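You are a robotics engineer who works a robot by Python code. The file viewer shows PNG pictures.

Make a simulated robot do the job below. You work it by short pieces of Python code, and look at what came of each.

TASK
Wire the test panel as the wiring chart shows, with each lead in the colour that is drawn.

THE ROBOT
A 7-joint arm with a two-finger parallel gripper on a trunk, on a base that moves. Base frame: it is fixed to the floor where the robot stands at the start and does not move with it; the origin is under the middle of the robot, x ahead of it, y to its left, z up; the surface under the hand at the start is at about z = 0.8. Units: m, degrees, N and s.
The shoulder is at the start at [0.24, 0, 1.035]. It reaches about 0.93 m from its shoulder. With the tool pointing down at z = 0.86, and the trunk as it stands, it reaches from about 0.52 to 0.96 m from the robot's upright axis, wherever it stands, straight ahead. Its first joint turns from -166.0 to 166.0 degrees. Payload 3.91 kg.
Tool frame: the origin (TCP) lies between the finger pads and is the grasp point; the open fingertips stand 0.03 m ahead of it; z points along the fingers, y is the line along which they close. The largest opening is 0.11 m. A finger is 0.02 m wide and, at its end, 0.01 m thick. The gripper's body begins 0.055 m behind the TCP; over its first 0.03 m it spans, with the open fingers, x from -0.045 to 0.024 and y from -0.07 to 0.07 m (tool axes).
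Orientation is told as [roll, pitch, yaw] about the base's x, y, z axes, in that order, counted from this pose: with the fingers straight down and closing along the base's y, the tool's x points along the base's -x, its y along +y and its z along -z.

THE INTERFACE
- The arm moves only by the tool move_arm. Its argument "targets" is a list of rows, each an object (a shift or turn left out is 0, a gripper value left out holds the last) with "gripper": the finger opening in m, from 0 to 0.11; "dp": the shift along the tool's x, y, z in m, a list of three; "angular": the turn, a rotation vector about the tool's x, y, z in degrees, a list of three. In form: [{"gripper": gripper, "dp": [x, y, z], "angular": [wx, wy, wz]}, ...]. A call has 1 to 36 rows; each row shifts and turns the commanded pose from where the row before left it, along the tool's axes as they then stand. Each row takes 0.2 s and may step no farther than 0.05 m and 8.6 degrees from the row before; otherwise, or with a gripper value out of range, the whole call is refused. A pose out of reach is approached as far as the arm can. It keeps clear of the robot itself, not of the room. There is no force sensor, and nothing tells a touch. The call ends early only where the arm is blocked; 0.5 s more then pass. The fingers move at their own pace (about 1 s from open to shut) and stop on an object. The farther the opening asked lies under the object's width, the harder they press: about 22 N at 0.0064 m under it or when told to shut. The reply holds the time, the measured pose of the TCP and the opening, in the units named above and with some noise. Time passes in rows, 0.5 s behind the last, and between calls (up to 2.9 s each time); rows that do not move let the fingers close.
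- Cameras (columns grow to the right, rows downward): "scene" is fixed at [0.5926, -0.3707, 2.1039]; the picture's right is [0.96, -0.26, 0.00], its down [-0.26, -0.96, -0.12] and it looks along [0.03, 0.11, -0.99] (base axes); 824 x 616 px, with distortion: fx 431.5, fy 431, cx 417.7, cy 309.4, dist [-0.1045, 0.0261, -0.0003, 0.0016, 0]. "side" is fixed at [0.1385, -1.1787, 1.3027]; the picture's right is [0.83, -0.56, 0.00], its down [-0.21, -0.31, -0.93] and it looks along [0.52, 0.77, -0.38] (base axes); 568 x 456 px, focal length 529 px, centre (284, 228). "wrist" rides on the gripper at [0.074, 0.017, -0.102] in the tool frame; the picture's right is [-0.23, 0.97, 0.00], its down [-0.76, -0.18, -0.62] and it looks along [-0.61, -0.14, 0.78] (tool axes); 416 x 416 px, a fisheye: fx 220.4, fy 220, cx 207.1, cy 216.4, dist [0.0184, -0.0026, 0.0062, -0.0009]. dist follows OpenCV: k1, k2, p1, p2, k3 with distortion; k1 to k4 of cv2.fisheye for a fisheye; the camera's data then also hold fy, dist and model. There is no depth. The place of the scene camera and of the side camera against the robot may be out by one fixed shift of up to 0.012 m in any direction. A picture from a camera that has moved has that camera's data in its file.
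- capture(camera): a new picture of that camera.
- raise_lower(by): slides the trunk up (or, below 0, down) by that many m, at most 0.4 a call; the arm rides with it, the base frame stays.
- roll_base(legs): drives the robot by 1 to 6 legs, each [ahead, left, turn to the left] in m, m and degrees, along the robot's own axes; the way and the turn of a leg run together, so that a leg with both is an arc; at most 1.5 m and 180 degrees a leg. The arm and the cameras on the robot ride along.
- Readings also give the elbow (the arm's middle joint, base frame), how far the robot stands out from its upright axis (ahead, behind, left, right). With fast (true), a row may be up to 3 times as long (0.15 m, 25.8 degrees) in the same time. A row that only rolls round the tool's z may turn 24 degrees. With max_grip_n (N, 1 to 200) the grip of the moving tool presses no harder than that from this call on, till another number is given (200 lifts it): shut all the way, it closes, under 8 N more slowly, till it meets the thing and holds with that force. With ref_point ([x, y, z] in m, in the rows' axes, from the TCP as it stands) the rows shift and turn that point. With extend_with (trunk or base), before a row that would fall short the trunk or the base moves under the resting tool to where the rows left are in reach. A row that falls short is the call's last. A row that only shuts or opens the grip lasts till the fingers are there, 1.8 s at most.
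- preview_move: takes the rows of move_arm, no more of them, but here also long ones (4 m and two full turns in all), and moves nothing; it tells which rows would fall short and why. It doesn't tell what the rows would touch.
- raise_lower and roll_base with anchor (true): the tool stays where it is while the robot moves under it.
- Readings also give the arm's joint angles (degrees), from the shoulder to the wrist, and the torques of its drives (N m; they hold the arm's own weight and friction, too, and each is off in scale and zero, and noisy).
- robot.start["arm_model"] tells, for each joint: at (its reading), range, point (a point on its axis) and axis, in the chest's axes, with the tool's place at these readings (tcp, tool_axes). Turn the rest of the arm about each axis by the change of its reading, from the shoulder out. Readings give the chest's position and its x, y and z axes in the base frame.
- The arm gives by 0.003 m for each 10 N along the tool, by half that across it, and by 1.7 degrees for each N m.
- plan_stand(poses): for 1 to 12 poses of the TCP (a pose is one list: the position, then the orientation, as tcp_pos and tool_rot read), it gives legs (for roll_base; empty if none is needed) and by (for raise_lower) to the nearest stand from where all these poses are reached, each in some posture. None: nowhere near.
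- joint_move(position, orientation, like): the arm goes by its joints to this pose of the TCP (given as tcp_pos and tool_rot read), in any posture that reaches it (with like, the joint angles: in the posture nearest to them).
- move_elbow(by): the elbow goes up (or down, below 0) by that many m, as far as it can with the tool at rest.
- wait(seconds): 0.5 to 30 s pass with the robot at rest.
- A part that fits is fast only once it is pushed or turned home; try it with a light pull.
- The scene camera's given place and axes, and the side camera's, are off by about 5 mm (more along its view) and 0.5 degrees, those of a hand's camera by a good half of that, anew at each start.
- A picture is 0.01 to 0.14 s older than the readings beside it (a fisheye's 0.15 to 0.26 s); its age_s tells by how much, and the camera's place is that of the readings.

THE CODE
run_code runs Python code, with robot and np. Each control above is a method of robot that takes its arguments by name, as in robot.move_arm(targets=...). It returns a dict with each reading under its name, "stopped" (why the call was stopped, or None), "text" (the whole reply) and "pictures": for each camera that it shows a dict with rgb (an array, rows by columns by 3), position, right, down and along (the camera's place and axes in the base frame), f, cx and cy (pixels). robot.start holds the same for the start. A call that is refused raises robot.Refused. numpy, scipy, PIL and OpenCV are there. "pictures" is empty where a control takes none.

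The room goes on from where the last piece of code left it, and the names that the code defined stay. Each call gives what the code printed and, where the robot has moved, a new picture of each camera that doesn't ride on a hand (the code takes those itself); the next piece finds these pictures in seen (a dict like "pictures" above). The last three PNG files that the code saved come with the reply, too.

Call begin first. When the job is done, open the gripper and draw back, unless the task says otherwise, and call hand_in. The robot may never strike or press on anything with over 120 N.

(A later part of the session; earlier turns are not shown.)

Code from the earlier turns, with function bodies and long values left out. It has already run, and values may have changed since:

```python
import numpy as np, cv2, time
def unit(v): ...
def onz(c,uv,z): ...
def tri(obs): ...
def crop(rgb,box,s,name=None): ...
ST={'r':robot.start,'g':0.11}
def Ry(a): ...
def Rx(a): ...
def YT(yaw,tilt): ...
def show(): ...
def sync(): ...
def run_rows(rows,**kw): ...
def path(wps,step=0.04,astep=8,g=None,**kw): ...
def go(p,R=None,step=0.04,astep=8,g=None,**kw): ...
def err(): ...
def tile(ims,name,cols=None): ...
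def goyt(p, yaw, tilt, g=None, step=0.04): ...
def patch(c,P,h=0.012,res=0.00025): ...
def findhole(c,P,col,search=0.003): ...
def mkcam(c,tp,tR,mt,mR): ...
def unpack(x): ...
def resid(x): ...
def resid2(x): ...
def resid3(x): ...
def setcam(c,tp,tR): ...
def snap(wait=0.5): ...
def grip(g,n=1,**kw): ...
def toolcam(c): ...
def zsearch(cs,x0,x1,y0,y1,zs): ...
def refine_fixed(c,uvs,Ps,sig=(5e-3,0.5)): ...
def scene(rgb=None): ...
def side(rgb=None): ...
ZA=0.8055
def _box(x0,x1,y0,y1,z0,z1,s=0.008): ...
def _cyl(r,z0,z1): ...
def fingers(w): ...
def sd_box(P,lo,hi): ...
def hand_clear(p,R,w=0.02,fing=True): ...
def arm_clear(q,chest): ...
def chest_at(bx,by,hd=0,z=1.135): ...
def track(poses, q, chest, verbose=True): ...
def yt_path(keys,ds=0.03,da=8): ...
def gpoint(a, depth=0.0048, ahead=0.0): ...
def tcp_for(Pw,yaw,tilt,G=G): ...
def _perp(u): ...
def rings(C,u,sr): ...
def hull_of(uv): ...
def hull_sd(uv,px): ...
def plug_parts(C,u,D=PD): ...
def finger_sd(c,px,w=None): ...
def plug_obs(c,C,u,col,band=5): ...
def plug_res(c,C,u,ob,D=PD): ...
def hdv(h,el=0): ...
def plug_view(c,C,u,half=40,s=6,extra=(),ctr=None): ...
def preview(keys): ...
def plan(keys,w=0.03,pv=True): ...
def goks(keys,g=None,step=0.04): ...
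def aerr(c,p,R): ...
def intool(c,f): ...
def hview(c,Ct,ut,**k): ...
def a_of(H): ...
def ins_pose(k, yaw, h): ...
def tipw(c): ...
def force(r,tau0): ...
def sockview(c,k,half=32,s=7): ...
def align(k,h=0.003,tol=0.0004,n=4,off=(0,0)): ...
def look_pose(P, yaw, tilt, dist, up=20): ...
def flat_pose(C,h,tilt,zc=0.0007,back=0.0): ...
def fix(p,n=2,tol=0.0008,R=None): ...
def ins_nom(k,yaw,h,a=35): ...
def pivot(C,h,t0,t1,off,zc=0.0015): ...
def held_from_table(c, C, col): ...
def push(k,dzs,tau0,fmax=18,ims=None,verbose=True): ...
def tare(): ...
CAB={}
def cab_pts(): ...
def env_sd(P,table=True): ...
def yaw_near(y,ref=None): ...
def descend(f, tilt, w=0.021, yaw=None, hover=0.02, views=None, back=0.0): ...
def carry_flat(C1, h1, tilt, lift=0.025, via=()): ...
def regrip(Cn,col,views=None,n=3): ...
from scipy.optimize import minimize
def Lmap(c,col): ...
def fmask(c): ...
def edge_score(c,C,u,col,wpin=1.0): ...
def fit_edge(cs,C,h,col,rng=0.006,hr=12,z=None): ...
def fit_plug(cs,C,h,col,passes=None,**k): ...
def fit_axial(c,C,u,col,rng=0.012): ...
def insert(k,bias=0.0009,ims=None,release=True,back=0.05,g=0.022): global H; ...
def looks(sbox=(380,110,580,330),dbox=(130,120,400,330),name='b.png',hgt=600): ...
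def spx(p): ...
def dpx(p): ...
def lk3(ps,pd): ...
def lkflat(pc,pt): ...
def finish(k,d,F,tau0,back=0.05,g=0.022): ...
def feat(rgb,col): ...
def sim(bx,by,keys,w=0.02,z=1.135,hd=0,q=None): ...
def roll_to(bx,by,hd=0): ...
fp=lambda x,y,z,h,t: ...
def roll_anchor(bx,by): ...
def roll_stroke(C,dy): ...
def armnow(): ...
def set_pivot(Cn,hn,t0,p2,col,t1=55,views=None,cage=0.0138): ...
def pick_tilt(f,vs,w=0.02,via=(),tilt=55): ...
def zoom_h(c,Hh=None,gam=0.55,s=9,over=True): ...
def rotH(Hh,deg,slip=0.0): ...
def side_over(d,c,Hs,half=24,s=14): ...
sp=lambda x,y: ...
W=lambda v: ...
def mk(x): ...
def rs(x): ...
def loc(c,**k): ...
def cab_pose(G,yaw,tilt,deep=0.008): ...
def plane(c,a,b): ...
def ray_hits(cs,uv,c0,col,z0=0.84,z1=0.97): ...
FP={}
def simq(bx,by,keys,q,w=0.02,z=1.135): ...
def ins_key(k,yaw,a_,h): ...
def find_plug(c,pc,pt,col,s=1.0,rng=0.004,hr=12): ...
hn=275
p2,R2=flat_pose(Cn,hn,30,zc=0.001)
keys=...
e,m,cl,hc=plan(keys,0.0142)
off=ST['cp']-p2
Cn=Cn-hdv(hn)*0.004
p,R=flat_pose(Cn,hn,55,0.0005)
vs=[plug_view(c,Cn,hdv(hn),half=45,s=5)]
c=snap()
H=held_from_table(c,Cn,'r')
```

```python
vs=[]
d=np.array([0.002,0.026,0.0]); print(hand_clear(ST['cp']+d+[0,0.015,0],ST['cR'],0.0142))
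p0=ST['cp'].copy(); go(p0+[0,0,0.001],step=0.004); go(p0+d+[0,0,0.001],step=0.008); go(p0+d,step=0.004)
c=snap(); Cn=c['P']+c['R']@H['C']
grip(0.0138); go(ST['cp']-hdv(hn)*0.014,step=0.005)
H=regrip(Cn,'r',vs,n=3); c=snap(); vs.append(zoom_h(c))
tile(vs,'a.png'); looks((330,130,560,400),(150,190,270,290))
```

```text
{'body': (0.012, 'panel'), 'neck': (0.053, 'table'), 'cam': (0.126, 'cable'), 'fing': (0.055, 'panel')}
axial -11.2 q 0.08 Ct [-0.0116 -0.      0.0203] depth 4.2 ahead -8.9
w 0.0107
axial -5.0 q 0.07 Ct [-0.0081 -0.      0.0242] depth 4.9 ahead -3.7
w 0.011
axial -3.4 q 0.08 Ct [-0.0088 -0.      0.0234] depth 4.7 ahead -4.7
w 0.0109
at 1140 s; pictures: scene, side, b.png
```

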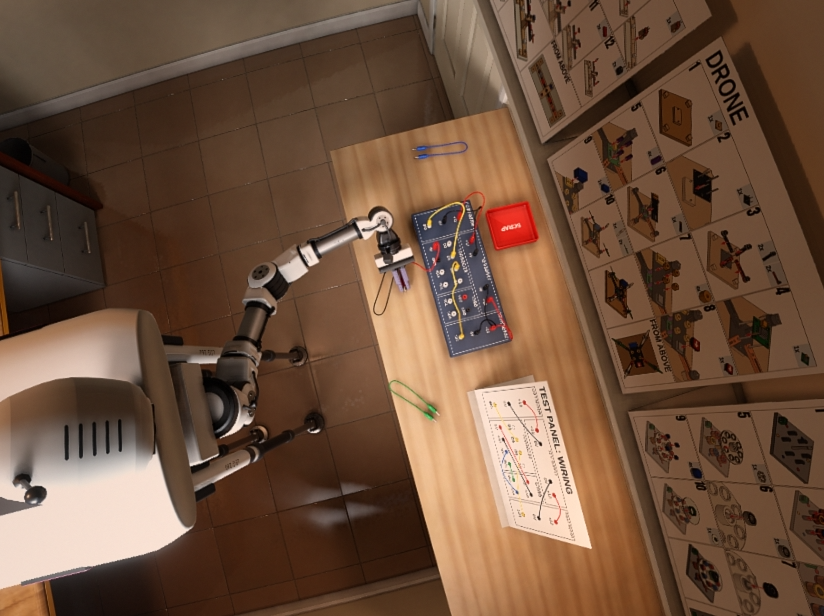

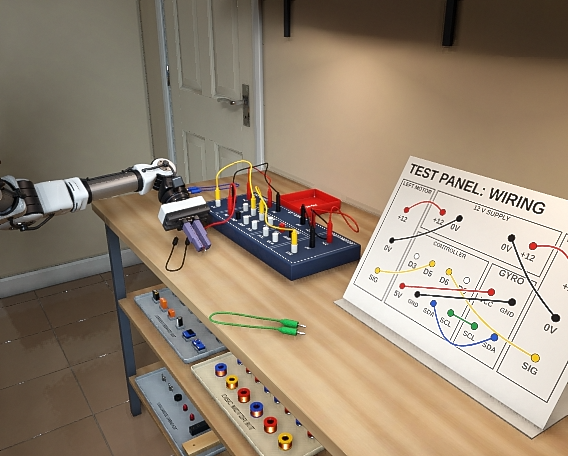

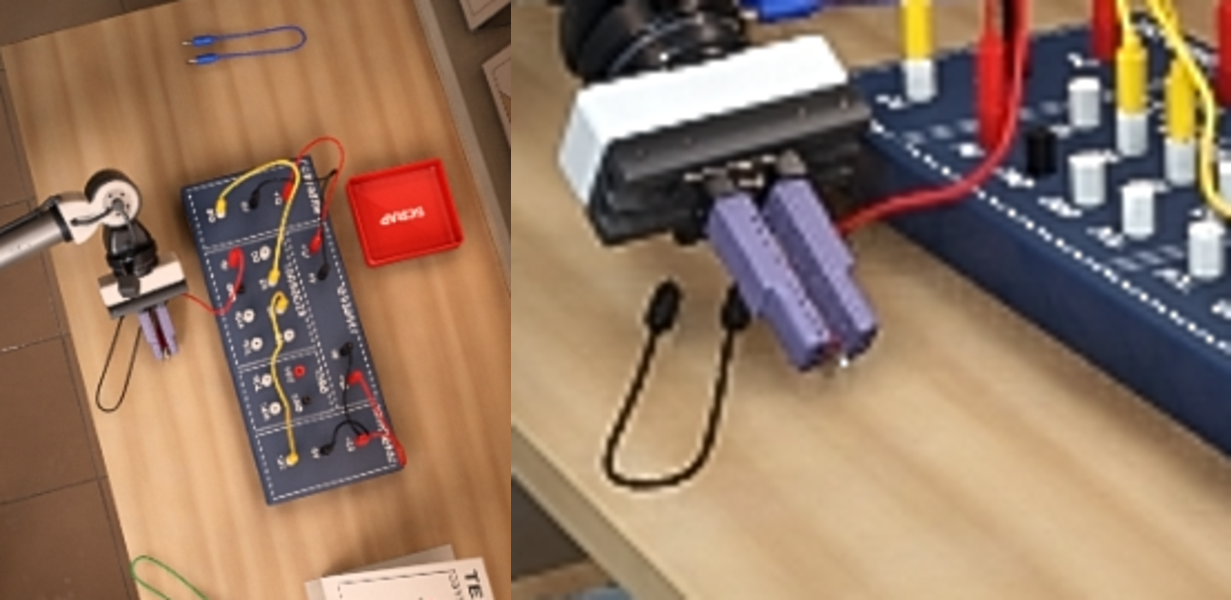

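View /workdir/runs/start0/a.png

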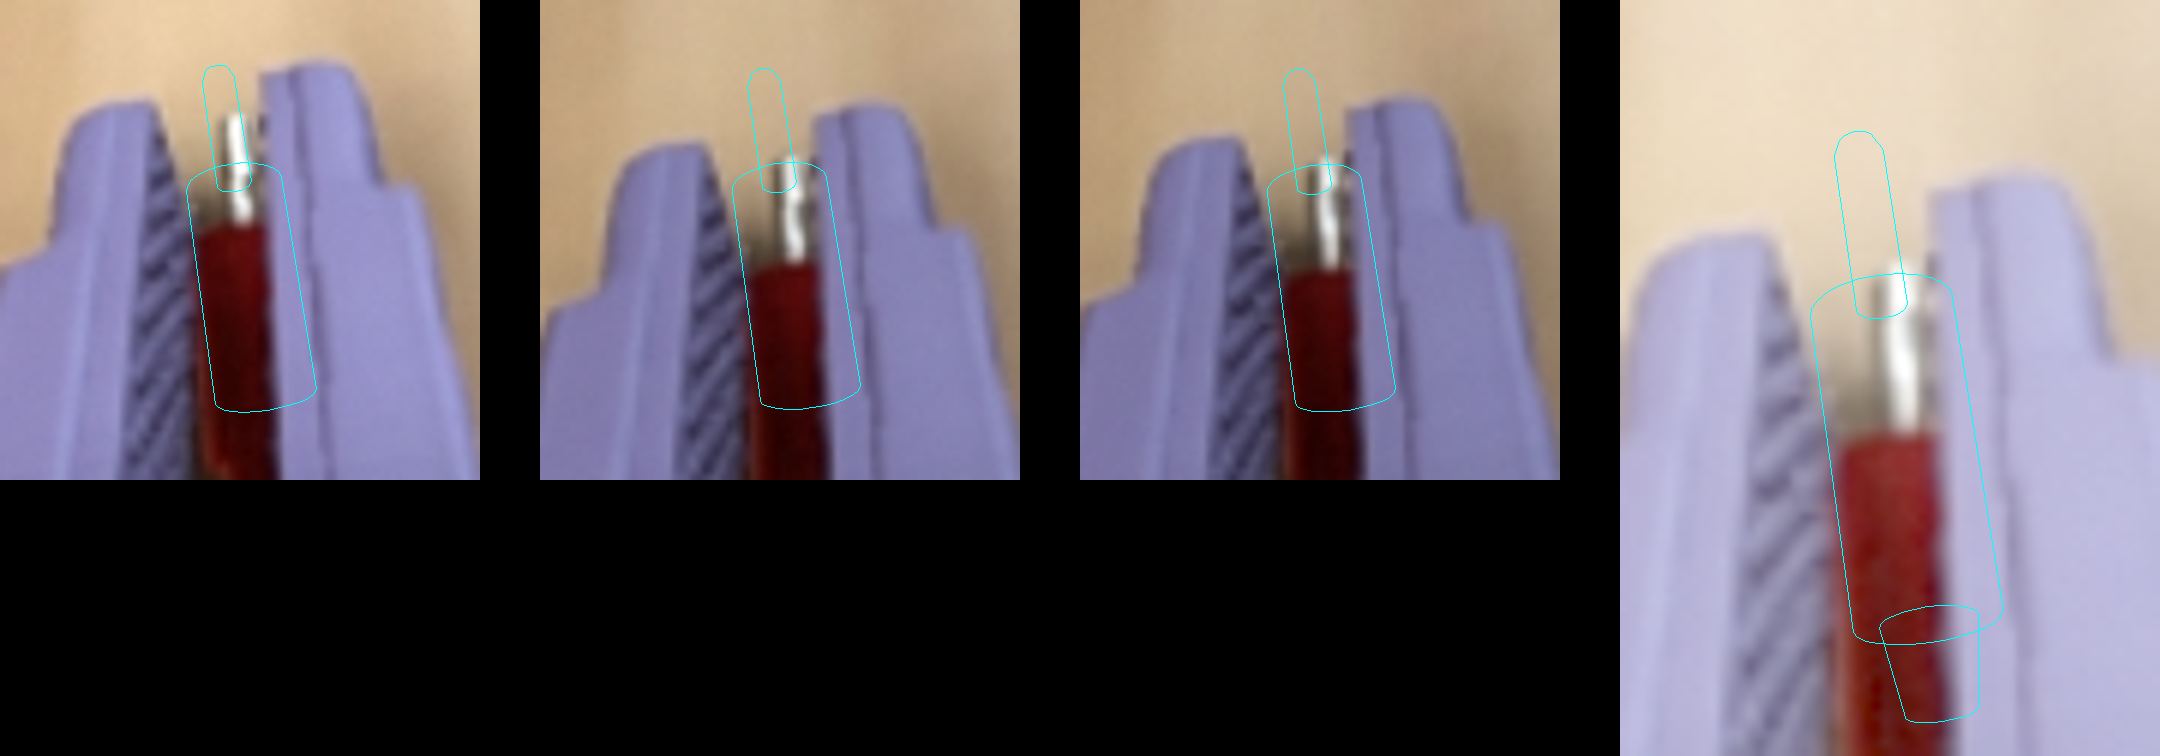

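```python
d=np.array([-0.012,-0.03,0.0]); p0=ST['cp'].copy(); go(p0+[0,0,0.001],step=0.004); go(p0+d+[0,0,0.001],step=0.008); go(p0+d,step=0.004)
grip(0.03)
goks([(ST['cp']+[0,-0.008,0.015],455,35),(ST['cp']+[0.002,-0.005,0.06],450,15)],step=0.015)
c=snap(2.0); loc(c); crop(c['rgb'],(40,40,376,300),2.5).save('a1.png'); looks((330,130,560,400),(150,170,310,290))
```

```text
loc 6 [ 0.    0.55  0.8  -0.01 -0.01  0.02] rms px 0.08
at 1147 s; pictures: scene, side, a1.png, b.png
```

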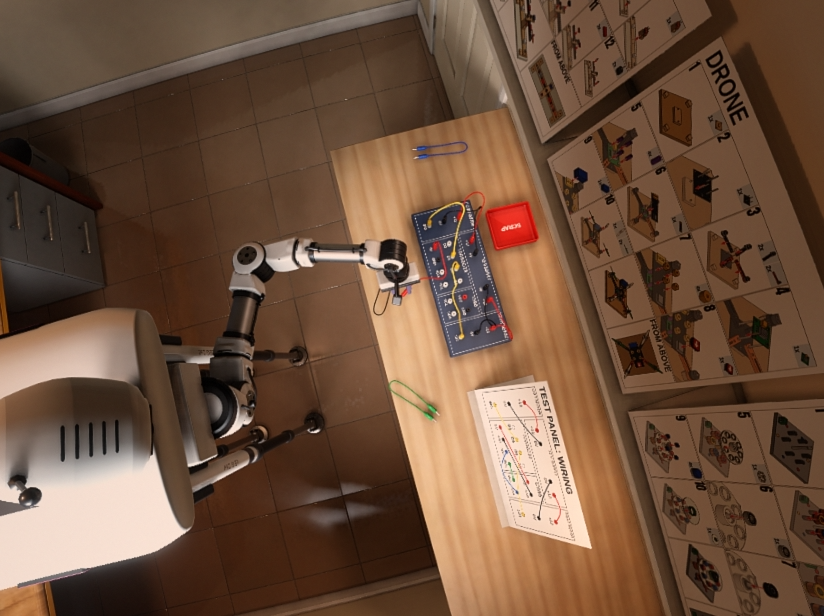

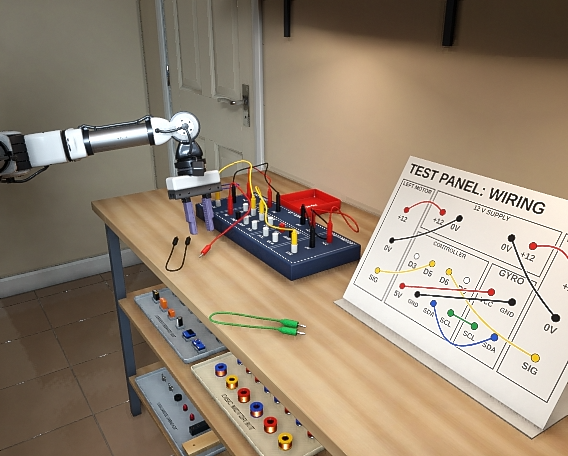

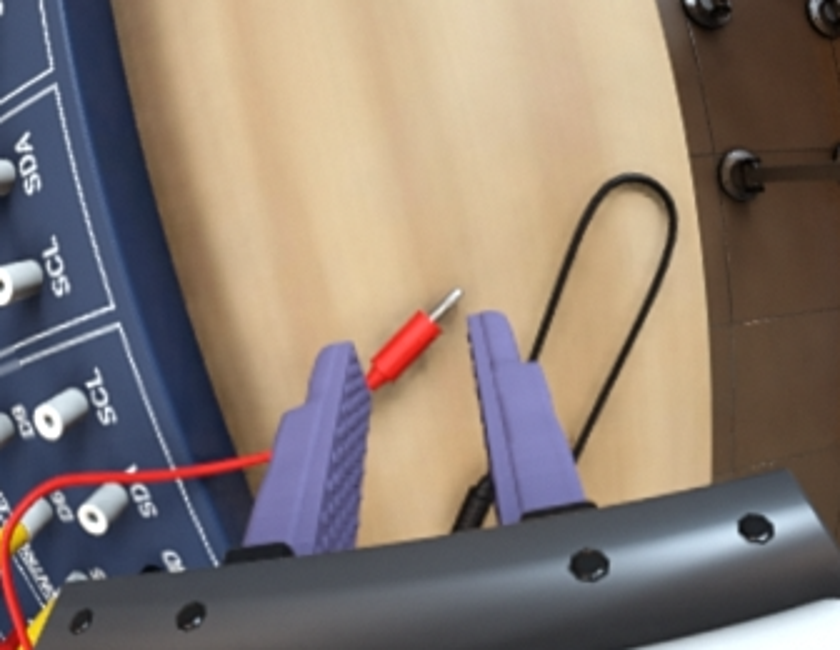

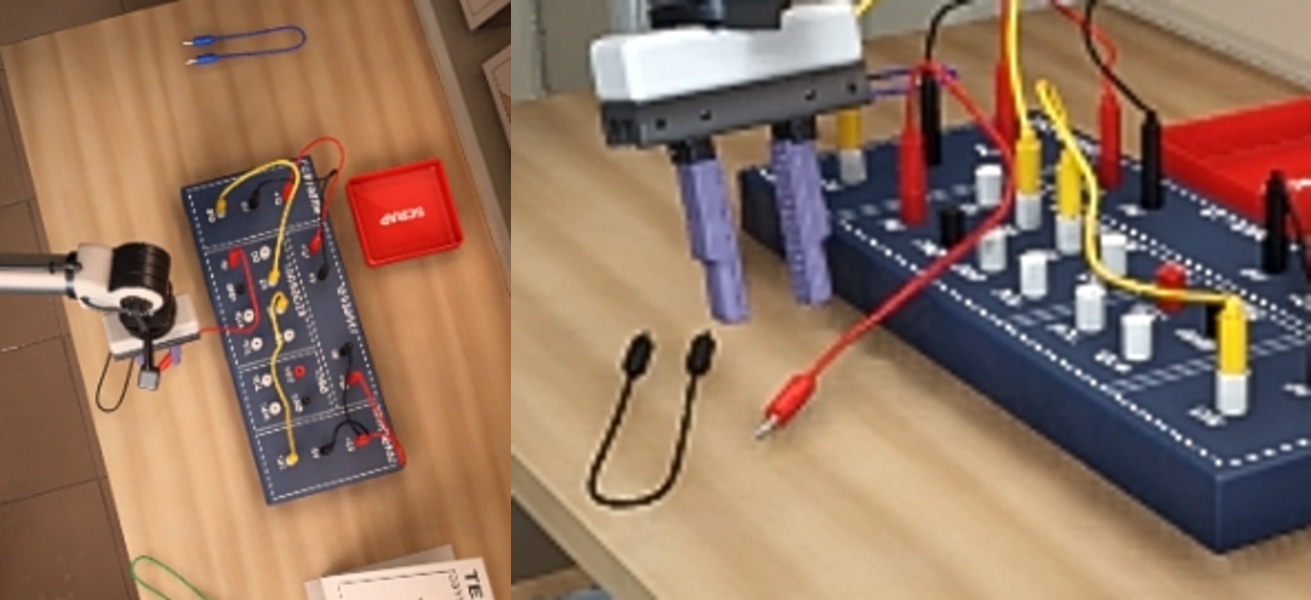

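```python
cA=c; tipA=(np.array([462,290])+.5)/2.5-.5+40; T=onz(cA,tipA,0.8018)[0]; print(T)
def free_pose(C,h,el,a_,ahead=0.0,depth=0.006):
    # grip pose on a pitched plug: tool axis a_ degrees steeper than the plug's axis
    t=90+el-a_; R=YT(h+180,t); Ct,u=gpoint(a_,depth,ahead); return C-R@Ct,R,t
C0=T-hdv(213,-20)*0.029
for a_ in (50,45,40,35):
    p,R,t=free_pose(C0,213,-20,a_); print(a_,t); plan([(p+[0,0,0.05],393,t-5),(p,393,t)],0.021)
p,R,t=free_pose(C0,213,-20,50)
goks([(p+[-0.005,-0.005,0.05],393,15)],g=0.024,step=0.02); c=snap(); loc(c); cB=c
crop(c['rgb'],(130,60,290,220),5).save('a1.png'); crop(cA['rgb'],(150,130,250,230),8).save('b1.png'); show()
```

```text
[ 0.5868 -0.1642  0.8018]
50 20
ik 0.0 (np.float64(22.5), 6) (0.071, 'cable') {'body': (0.027, 'cable'), 'neck': (0.061, 'cable'), 'cam': (0.147, 'table'), 'fing': (0.054, 'panel')}
every row is in reach
45 25
ik 0.0 (np.float64(19.2), 6) (0.055, 'cable') {'body': (0.019, 'cable'), 'neck': (0.049, 'cable'), 'cam': (0.146, 'cable'), 'fing': (0.05, 'panel')}
every row is in reach
40 30
ik 0.0 (np.float64(15.7), 6) (0.038, 'cable') {'body': (0.011, 'cable'), 'neck': (0.034, 'cable'), 'cam': (0.137, 'cable'), 'fing': (0.046, 'panel')}
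every row is in reach
35 35
ik 0.0 (np.float64(11.8), 6) (0.022, 'cable') {'body': (0.004, 'cable'), 'neck': (0.019, 'cable'), 'cam': (0.127, 'cable'), 'fing': (0.041, 'panel')}
every row is in reach
loc: too few []
t 1150.0 p [ 0.6064 -0.1521  0.8867] rot [-0.2, 15.1, 32.7] w 0.0237 q [-69.0, 79.9, 87.7, 89.9, -92.3, -101.1, -54.6] elb [0.3005, -0.0308, 1.0763] chest [0.0428, -0.3481, 1.1391]
at 1150 s; pictures: scene, side, a1.png, b1.png
```

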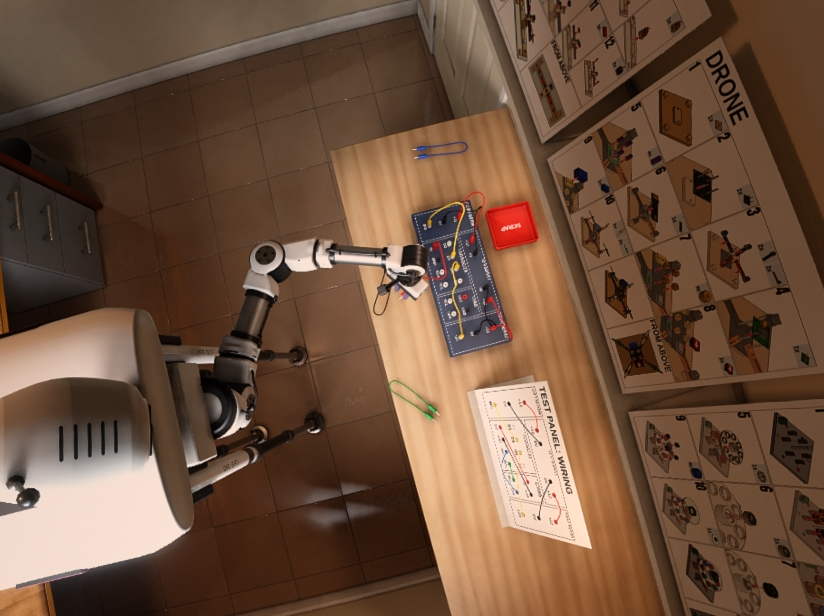

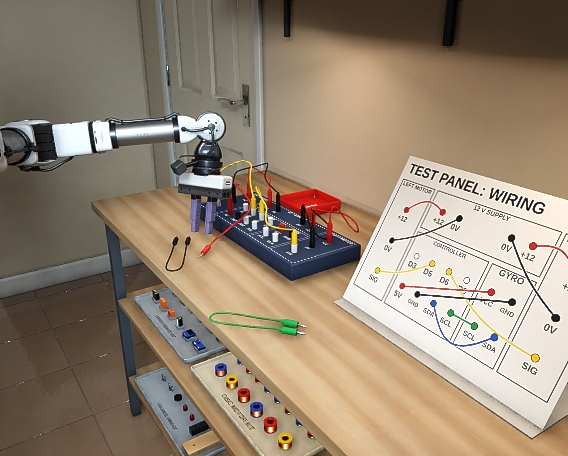

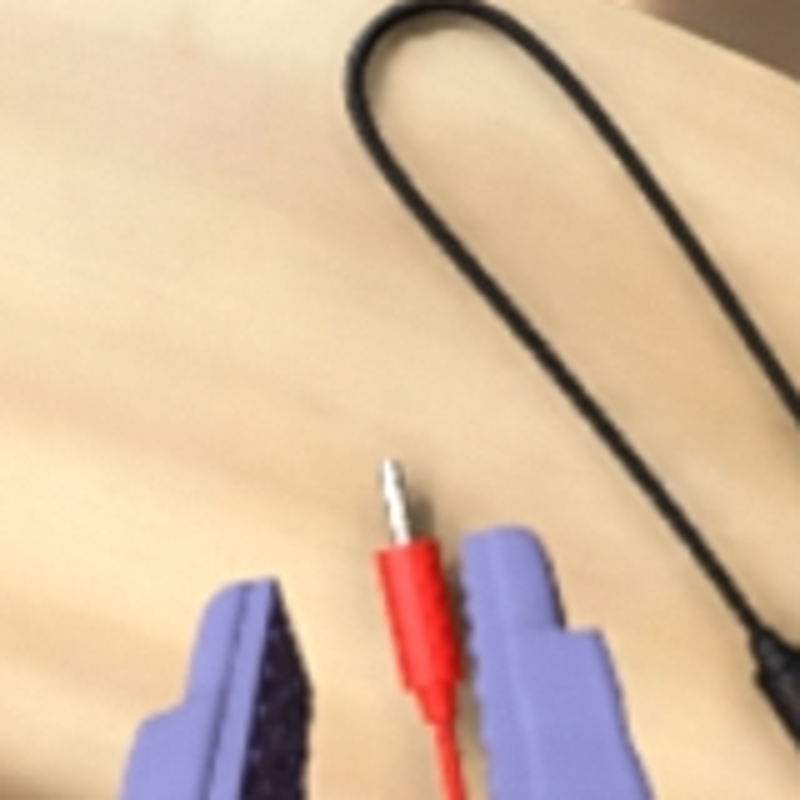

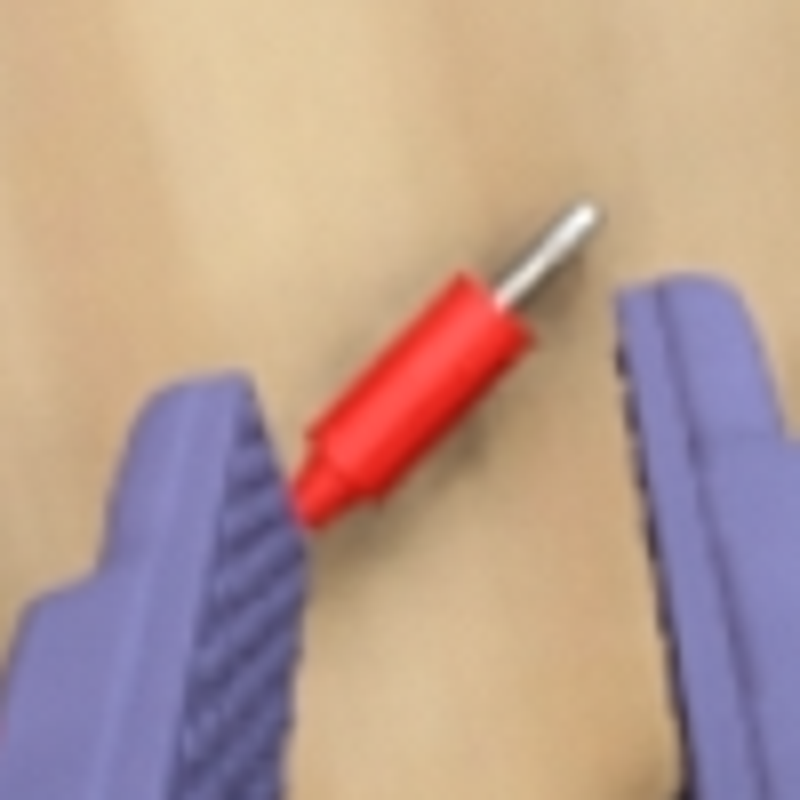

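```python
def fit_free(cs,C,h,el,col):
    def S(x): return -np.mean([edge_score(c,C+x[:3]*1e-3,hdv(h+2*x[3],el+2*x[4]),col) for c in cs])
    best=None; rs_=np.random.RandomState(0)
    for i in range(5):
        x0=rs_.randn(5)*1.2*(i>0); s=minimize(S,x0,method='Nelder-Mead',options={'initial_simplex':np.vstack([x0,x0+1.2*np.eye(5)]),'xatol':0.05,'fatol':1e-3,'maxfev':600})
        if best is None or s.fun<best.fun: best=s
    x=best.x; return {'C':C+x[:3]*1e-3,'h':h+2*x[3],'el':el+2*x[4],'u':hdv(h+2*x[3],el+2*x[4]),'rms':best.fun,'col':col}
pa=lambda u,v:(np.array([u,v])+.5)/8-.5+[150,130]; pb=lambda u,v:(np.array([u,v])+.5)/5-.5+[130,60]
T,e1=tri([(cA,pa(597,201)),(cB,pb(388,457))]); F_,e2=tri([(cA,pa(500,306)),(cB,pb(407,545))]); B_,e3=tri([(cA,pa(345,467)),(cB,pb(433,686))]); print(T,e1,F_,e2,B_,e3)
u=unit(T-B_); h=np.degrees(np.arctan2(u[1],u[0]))%360; el=np.degrees(np.arcsin(u[2])); print(h,el,np.linalg.norm(T-B_))
f=fit_free([cA,cB],(F_+B_)/2,h,el,'r'); print(f, f['C']+f['u']*0.029)
tile([plug_view(cA,f['C'],f['u']),plug_view(cB,f['C'],f['u'])],'a1.png')
```

```text
[ 0.587  -0.1648  0.7993] [array([-0.1,  0.1]), array([-0. , -0.1])] [ 0.6003 -0.1559  0.8052] [array([-0.1,  0.1]), array([-0. , -0.1])] [ 0.6209 -0.143   0.8142] [array([-0.3,  0.4]), array([-0.2, -0.5])]
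212.66418470628366 -20.193464445764942 0.04297583958434612
{'C': array([ 0.6112, -0.1492,  0.8091]), 'h': np.float64(213.25564825930013), 'el': np.float64(-14.525452089868825), 'u': array([-0.8095, -0.5308, -0.2508]), 'rms': np.float64(-0.8380776376683867), 'col': 'r'} [ 0.5878 -0.1646  0.8019]
at 1150 s; pictures: a1.png
```

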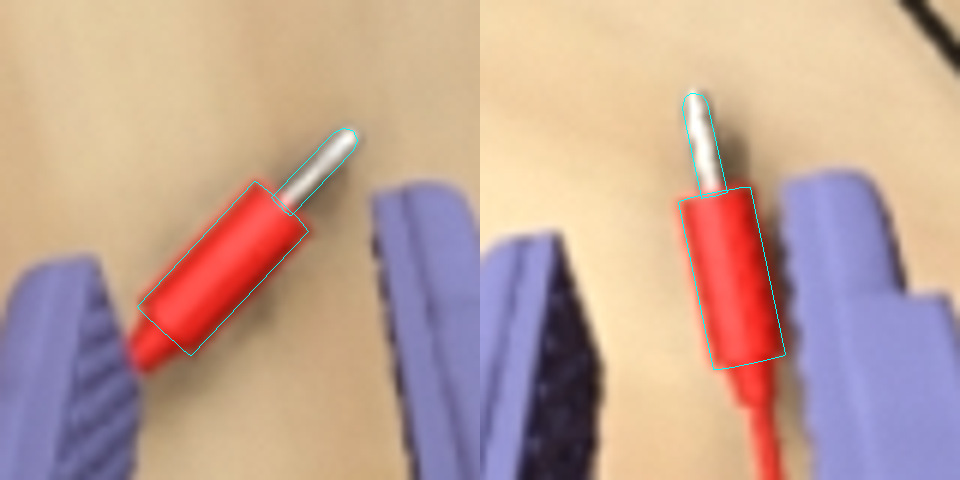

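```python
def grip_free(f,a_,w=0.021,ahead=0.002,depth=0.0065,vs=None,hover=0.02):
    h,el,col=f['h'],f['el'],f['col']
    p,R,t=free_pose(f['C'],h,el,a_,ahead,depth); yw=yaw_near(h+180)
    e,m,cl,hc=plan([(p+[0,0,hover],yw,t),(p,yw,t)],w); assert e<0.002 and min(v[0] for v in hc.values())>0.002
    goks([(p+[0,0,hover],yw,t)],g=w,step=0.015); c=snap(); off=ST['cp']-c['P']
    if vs is not None: vs.append(plug_view(c,f['C'],f['u']))
    go(p+off+[0,0,0.004],step=0.008); c=snap(); off=0.3*off+0.7*(ST['cp']-c['P']); go(p+off,step=0.004); c=snap()
    zc=min((c['P']+c['R']@[x,0,0.03])[2] for x in(-.01,.01)); print('corner z',round(zc,4),'err',((c['P']-p)*1e3).round(1))
    if vs is not None: vs.append(plug_view(c,f['C'],f['u']))
    grip(0.0); c=snap(); print('w',c['w'])
    Ct=c['R'].T@(f['C']-c['P']); ut=c['R'].T@f['u']; Ct[1]=0; ut[1]=0; ut=unit(ut)
    return {'C':Ct,'u':ut,'ref':c,'col':col},c
vs=[]
H,c=grip_free(f,47,vs=vs); print(H['C'],a_of(H)); vs.append(zoom_h(c)); tile(vs,'a1.png'); show(); looks((330,130,560,400),(150,170,310,290))
```

```text
ik 0.0 (np.float64(15.3), 6) (0.039, 'cable') {'body': (0.01, 'cable'), 'neck': (0.035, 'cable'), 'cam': (0.135, 'cable'), 'fing': (0.044, 'panel')}
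every row is in reach
corner z 0.8037 err [-0.1  1.2  0.3]
w 0.0106
[-0.0038  0.      0.0271] 46.96051576213878
t 1155.9 p [ 0.6188 -0.1433  0.8347] rot [0.1, 28.5, 33.2] w 0.0106 q [-60.8, 79.4, 94.7, 70.8, -101.3, -102.8, -45.0] elb [0.3481, -0.0563, 1.0663] chest [0.0427, -0.3485, 1.1377]
at 1156 s; pictures: scene, side, a1.png, b.png
```

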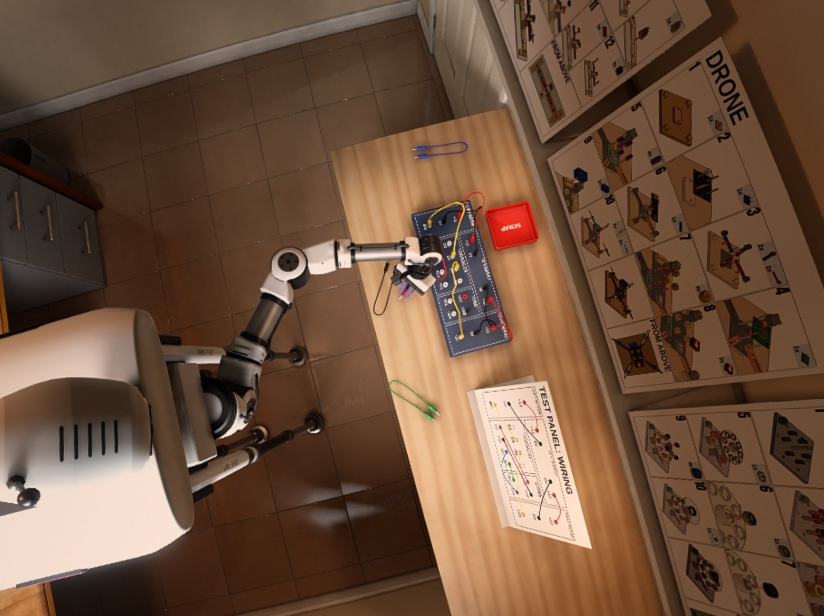

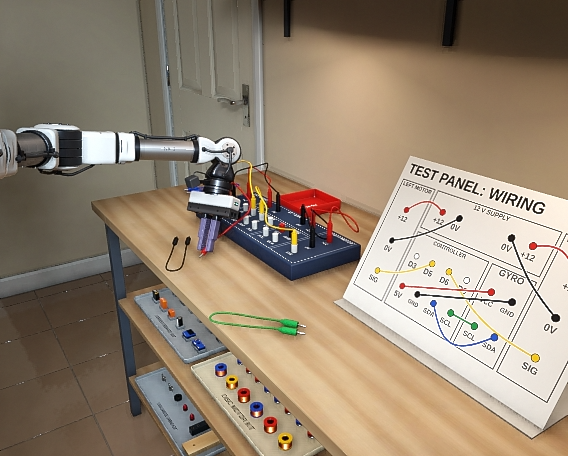

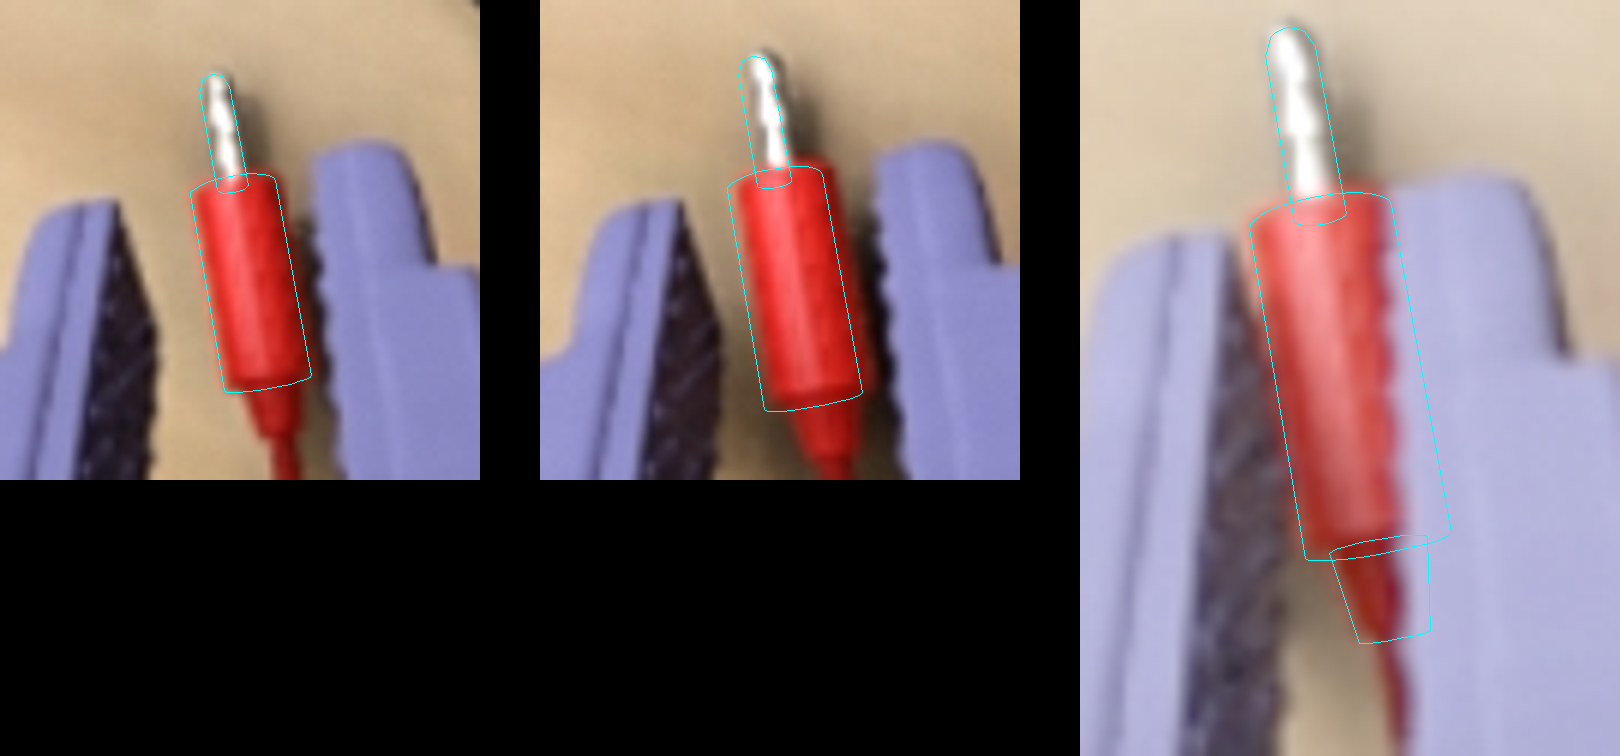

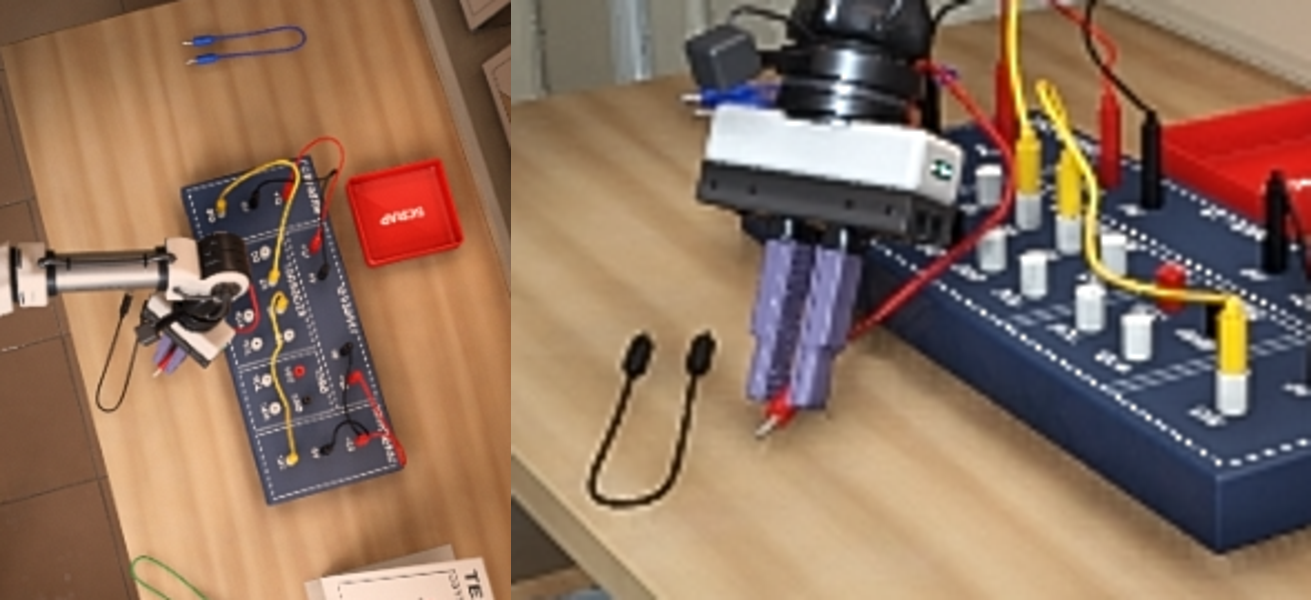

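```python
H['C']=H['C']+H['u']*0.0008; a=a_of(H); yaw=368; p1,R1=ins_pose('VCC',yaw,0.018); p0_,_=ins_pose('VCC',yaw,-0.02)
CAB.pop('r3')
keys=[(ST['cp']+[-0.005,0,0.05],393,15),((0.63,-0.16,0.95),390,-15),((0.69,-0.19,0.99),380,-40),(p1+[0.02,0,0.05],yaw,-a),(p1+[0,0,0.02],yaw,-a),(p1,yaw,-a)]
e,m,cl,hc=plan(keys,0.011); print(hand_clear(p0_,R1,0.02))
assert e<0.002 and min(v[0] for v in hc.values())>0.012
goks(keys,step=0.025)
c=snap(); loc(c); tile([sockview(c,'VCC'),crop(c['rgb'],(0,0,416,416),1.4)],'a.png')
show(); looks((330,130,560,400),(150,130,390,300))
```

```text
ik 0.0 (np.float64(18.7), 6) (0.086, 'cable') {'body': (0.042, 'cable'), 'neck': (0.071, 'cable'), 'cam': (0.097, 'panel'), 'fing': (0.029, 'cable')}
every row is in reach
{'body': (0.033, 'cable'), 'neck': (0.094, 'cable'), 'cam': (0.07, 'panel'), 'fing': (0.004, 'posts')}
loc 7 [-0.19  0.05 -0.71 -0.01 -0.01 -0.01] rms px 0.07
t 1163.5 p [ 0.7575 -0.218   0.9209] rot [-0.4, -46.8, 8.3] w 0.0106 q [-67.0, 85.4, 97.1, 107.1, -42.9, -56.9, -63.0] elb [0.3148, -0.0319, 1.0998] chest [0.0431, -0.3493, 1.131]
at 1164 s; pictures: scene, side, a.png, b.png
```

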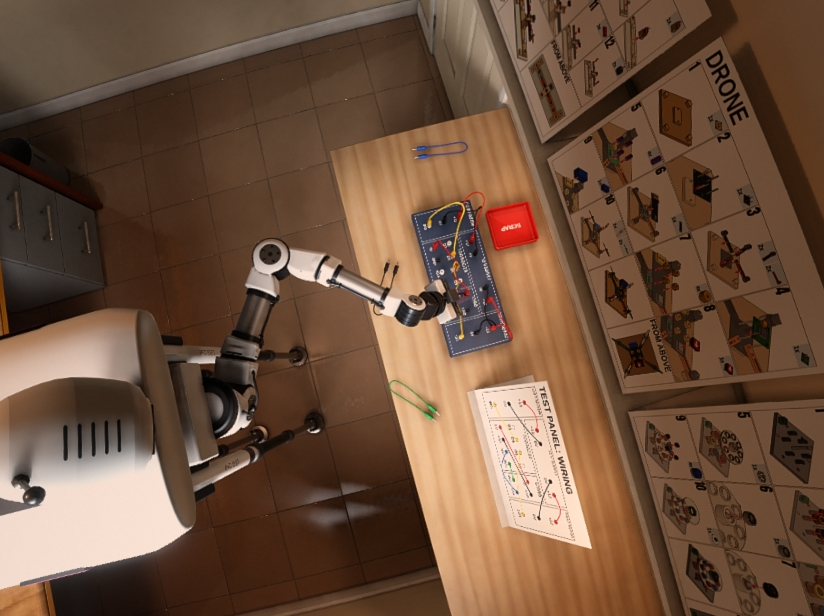

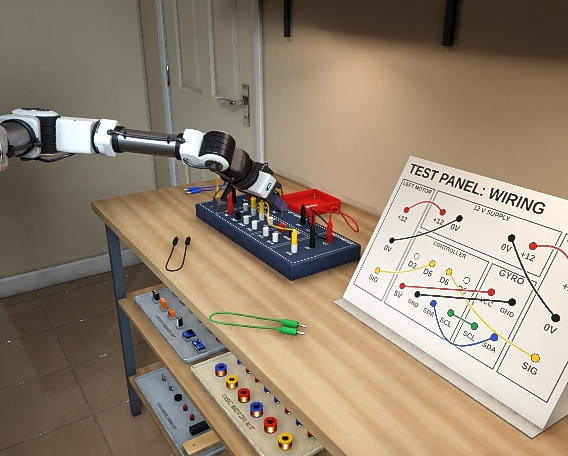

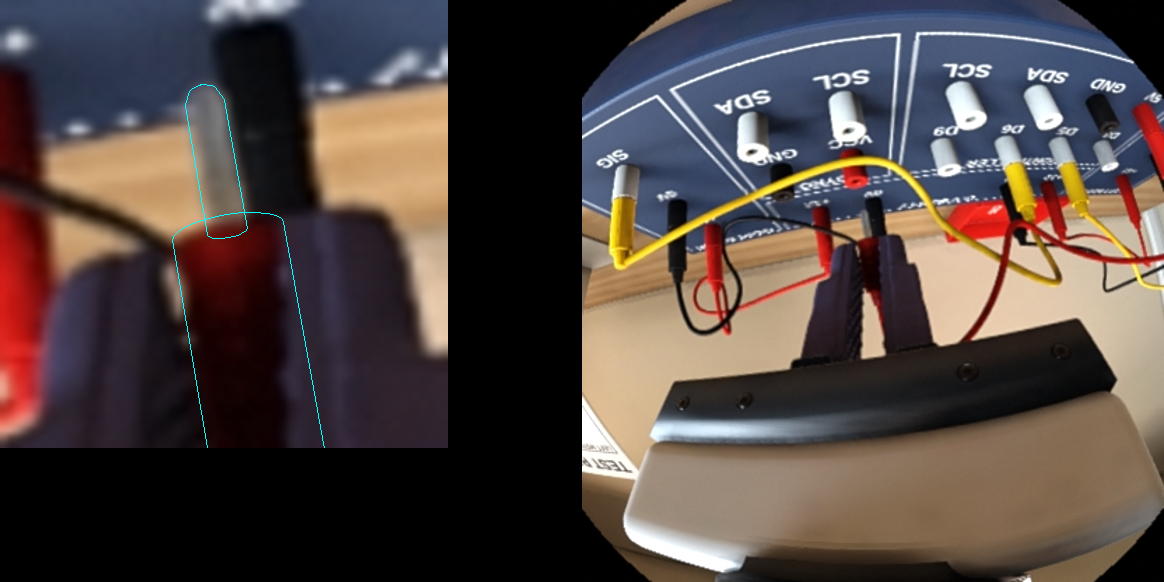

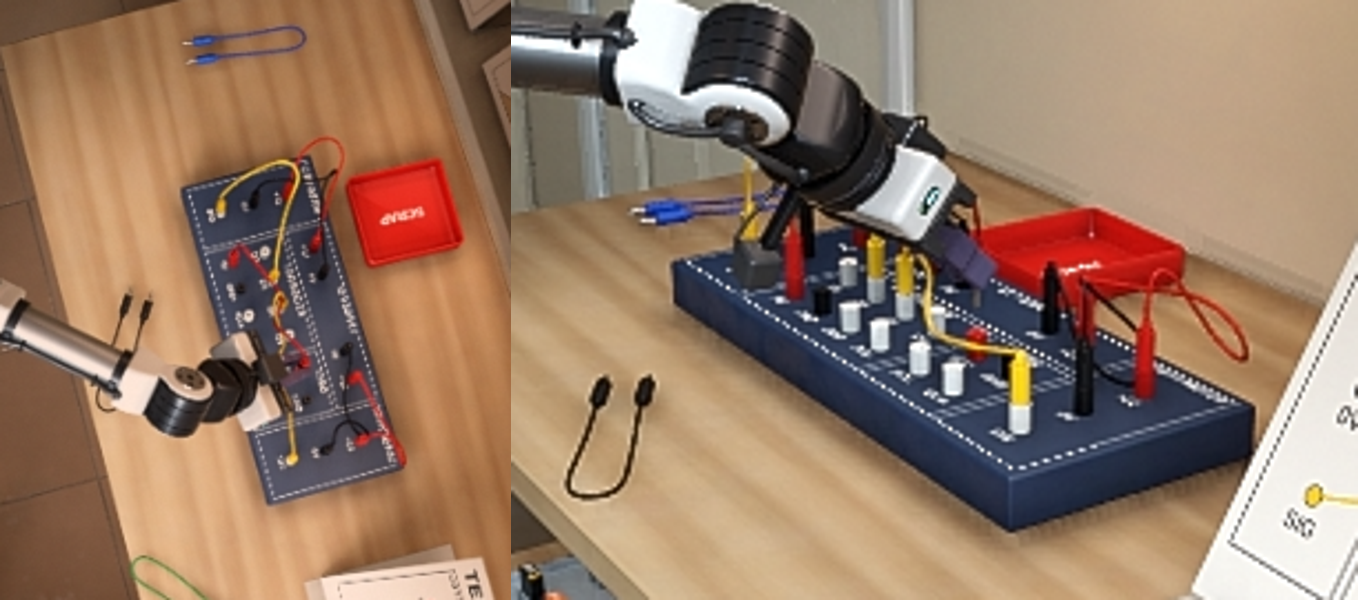

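```python
ims=[]
ok=insert('VCC',bias=0.0003,ims=ims,g=0.02); print(ok)
tile(ims,'a.png'); show(); looks((330,130,560,400),(150,130,390,300))
```

```text
tip err [ 0.33  0.71 -2.32] axis [-0.002 -0.006 -1.   ]
tip err [ 1.15 -0.65 -0.36] axis [-0.002 -0.006 -1.   ]
tip err [ 0.14 -0.45  0.66] axis [-0.002 -0.006 -1.   ]
  tip [ 0.7 -0.3 -1.7] F [ 0.1 -0.1 -0.3]
  tip [ 1.   0.6 -5.1] F [1.2 1.4 2.3]
  tip [  1.1   0.7 -10.3] F [1.1 0.8 4.8]
  tip [  1.    0.7 -11.5] F [1.2 1.3 7.6]
  tip [  0.9   0.8 -12.3] F [ 1.   2.7 10.4]
  tip [  1.5   0.2 -15.3] F [-1.3  3.6 10.6]
  tip [  0.3   0.8 -16.7] F [-0.2  1.7 14.2]
  tip [  1.    0.8 -16.9] F [ 0.9  2.7 15.8]
  tip [  0.5   0.8 -16.8] F [-0.1  1.6 19.2]
pull test: moved 0.1 mm at -4.0 N OK
True
t 1187.6 p [ 0.721  -0.2258  0.9186] rot [-0.1, -47.1, 8.2] w 0.0197 q [-71.1, 85.6, 97.5, 114.9, -40.6, -59.6, -66.2] elb [0.2895, -0.0213, 1.0948] chest [0.0419, -0.349, 1.1263]
at 1188 s; pictures: scene, side, a.png, b.png
```

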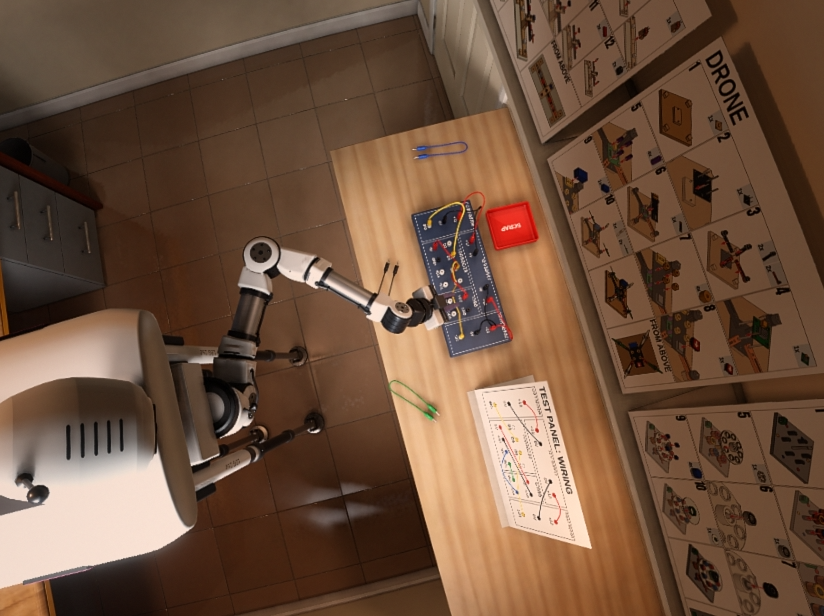

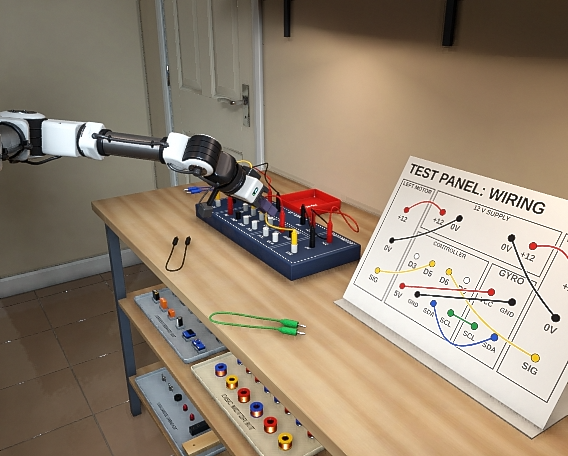

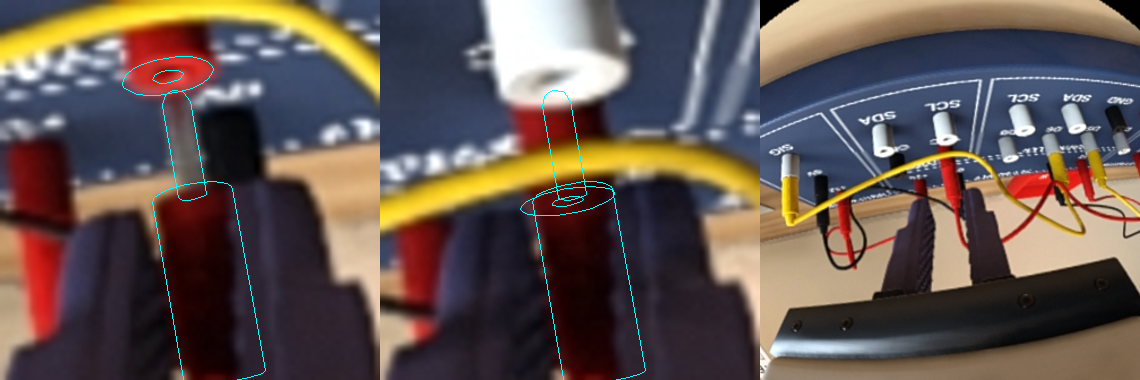

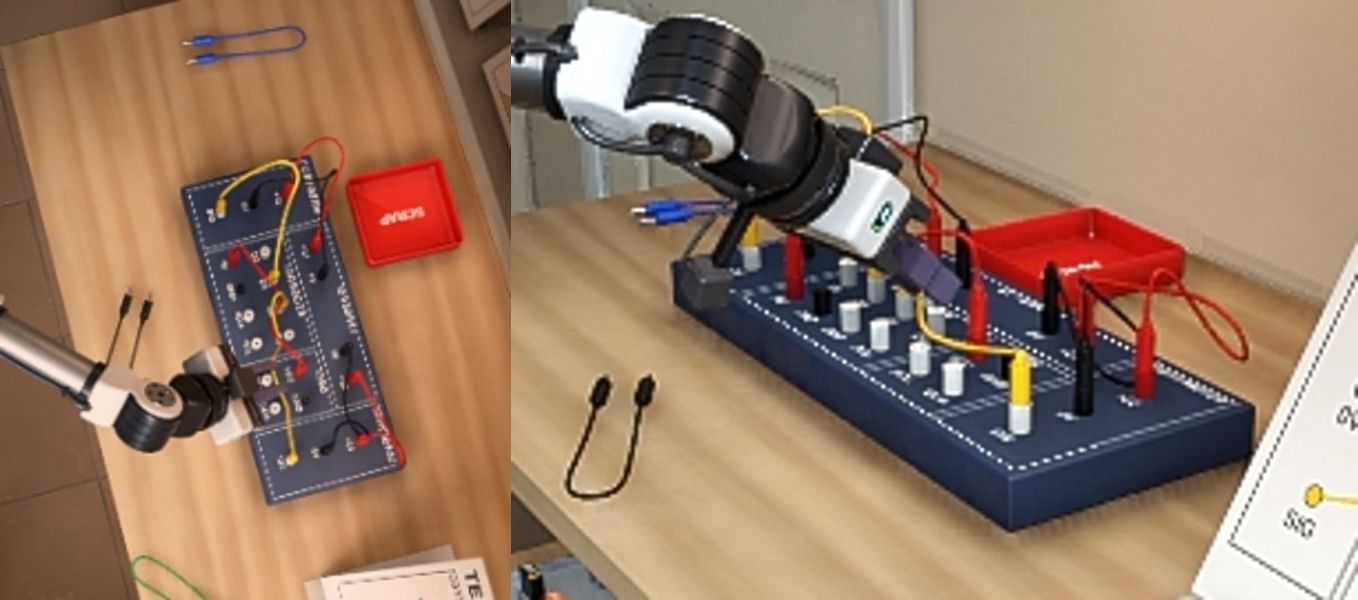

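```python
CAB['r3']=[[0.734,-0.0455,0.895],[0.742,-0.035,0.92],[0.765,-0.07,0.915],[0.77,-0.125,0.90],[0.757,-0.17,0.915],[0.775,-0.205,0.915],[0.779,-0.216,0.895]]
f=FP['k1']; p,R=flat_pose(f['C'],f['h'],55); yw=f['h']+180
keys=[(ST['cp']+[-0.04,0,0.04],365,-35),((0.62,-0.17,0.96),310,0),(p+[0,0,0.07],yw,40),(p+[0,0,0.03],yw,55)]
e,m,cl,hc=plan(keys+[(p,yw,55)],0.02)
assert e<0.002 and min(v[0] for v in hc.values())>0.012
goks(keys,g=0.02,step=0.04); c=snap(); f=fit_plug([c],f['C'],f['h'],'k'); print(f); vs=[plug_view(c,f['C'],f['u'])]
f,c=descend(f,55,w=0.02,views=vs); grip(0.0); c=snap(); print('w',c['w']); H=held_from_table(c,f['C'],'k'); vs.append(zoom_h(c,s=6))
tile(vs,'a1.png'); show()
```

```text
ik 0.0 (np.float64(21.5), 6) (0.084, 'table') {'body': (0.021, 'table'), 'neck': (0.053, 'table'), 'cam': (0.131, 'panel'), 'fing': (0.041, 'cable')}
every row is in reach
{'C': array([ 0.6019, -0.0698,  0.8055]), 'h': 57.31995207476965, 'u': array([0.5399, 0.8417, 0.    ]), 'rms': -0.7898131748306276, 'col': 'k'}
hover fit [ 0.6012 -0.0704  0.8055] 57.1 -0.75
corner z 0.8002 err [-0.3 -0.8 -0.4]
w 0.0102
axial -0.6 q 0.43 Ct [-0.0056 -0.      0.0273] depth 5.1 ahead 0.3
t 1199.8 p [ 0.5904 -0.0861  0.8258] rot [-0.3, 54.7, -122.9] w 0.0102 q [-68.2, 98.9, 128.2, 119.5, -27.0, -82.4, 49.1] elb [0.2997, -0.0236, 1.1696] chest [0.0433, -0.3488, 1.1358]
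at 1200 s; pictures: scene, side, a1.png
```

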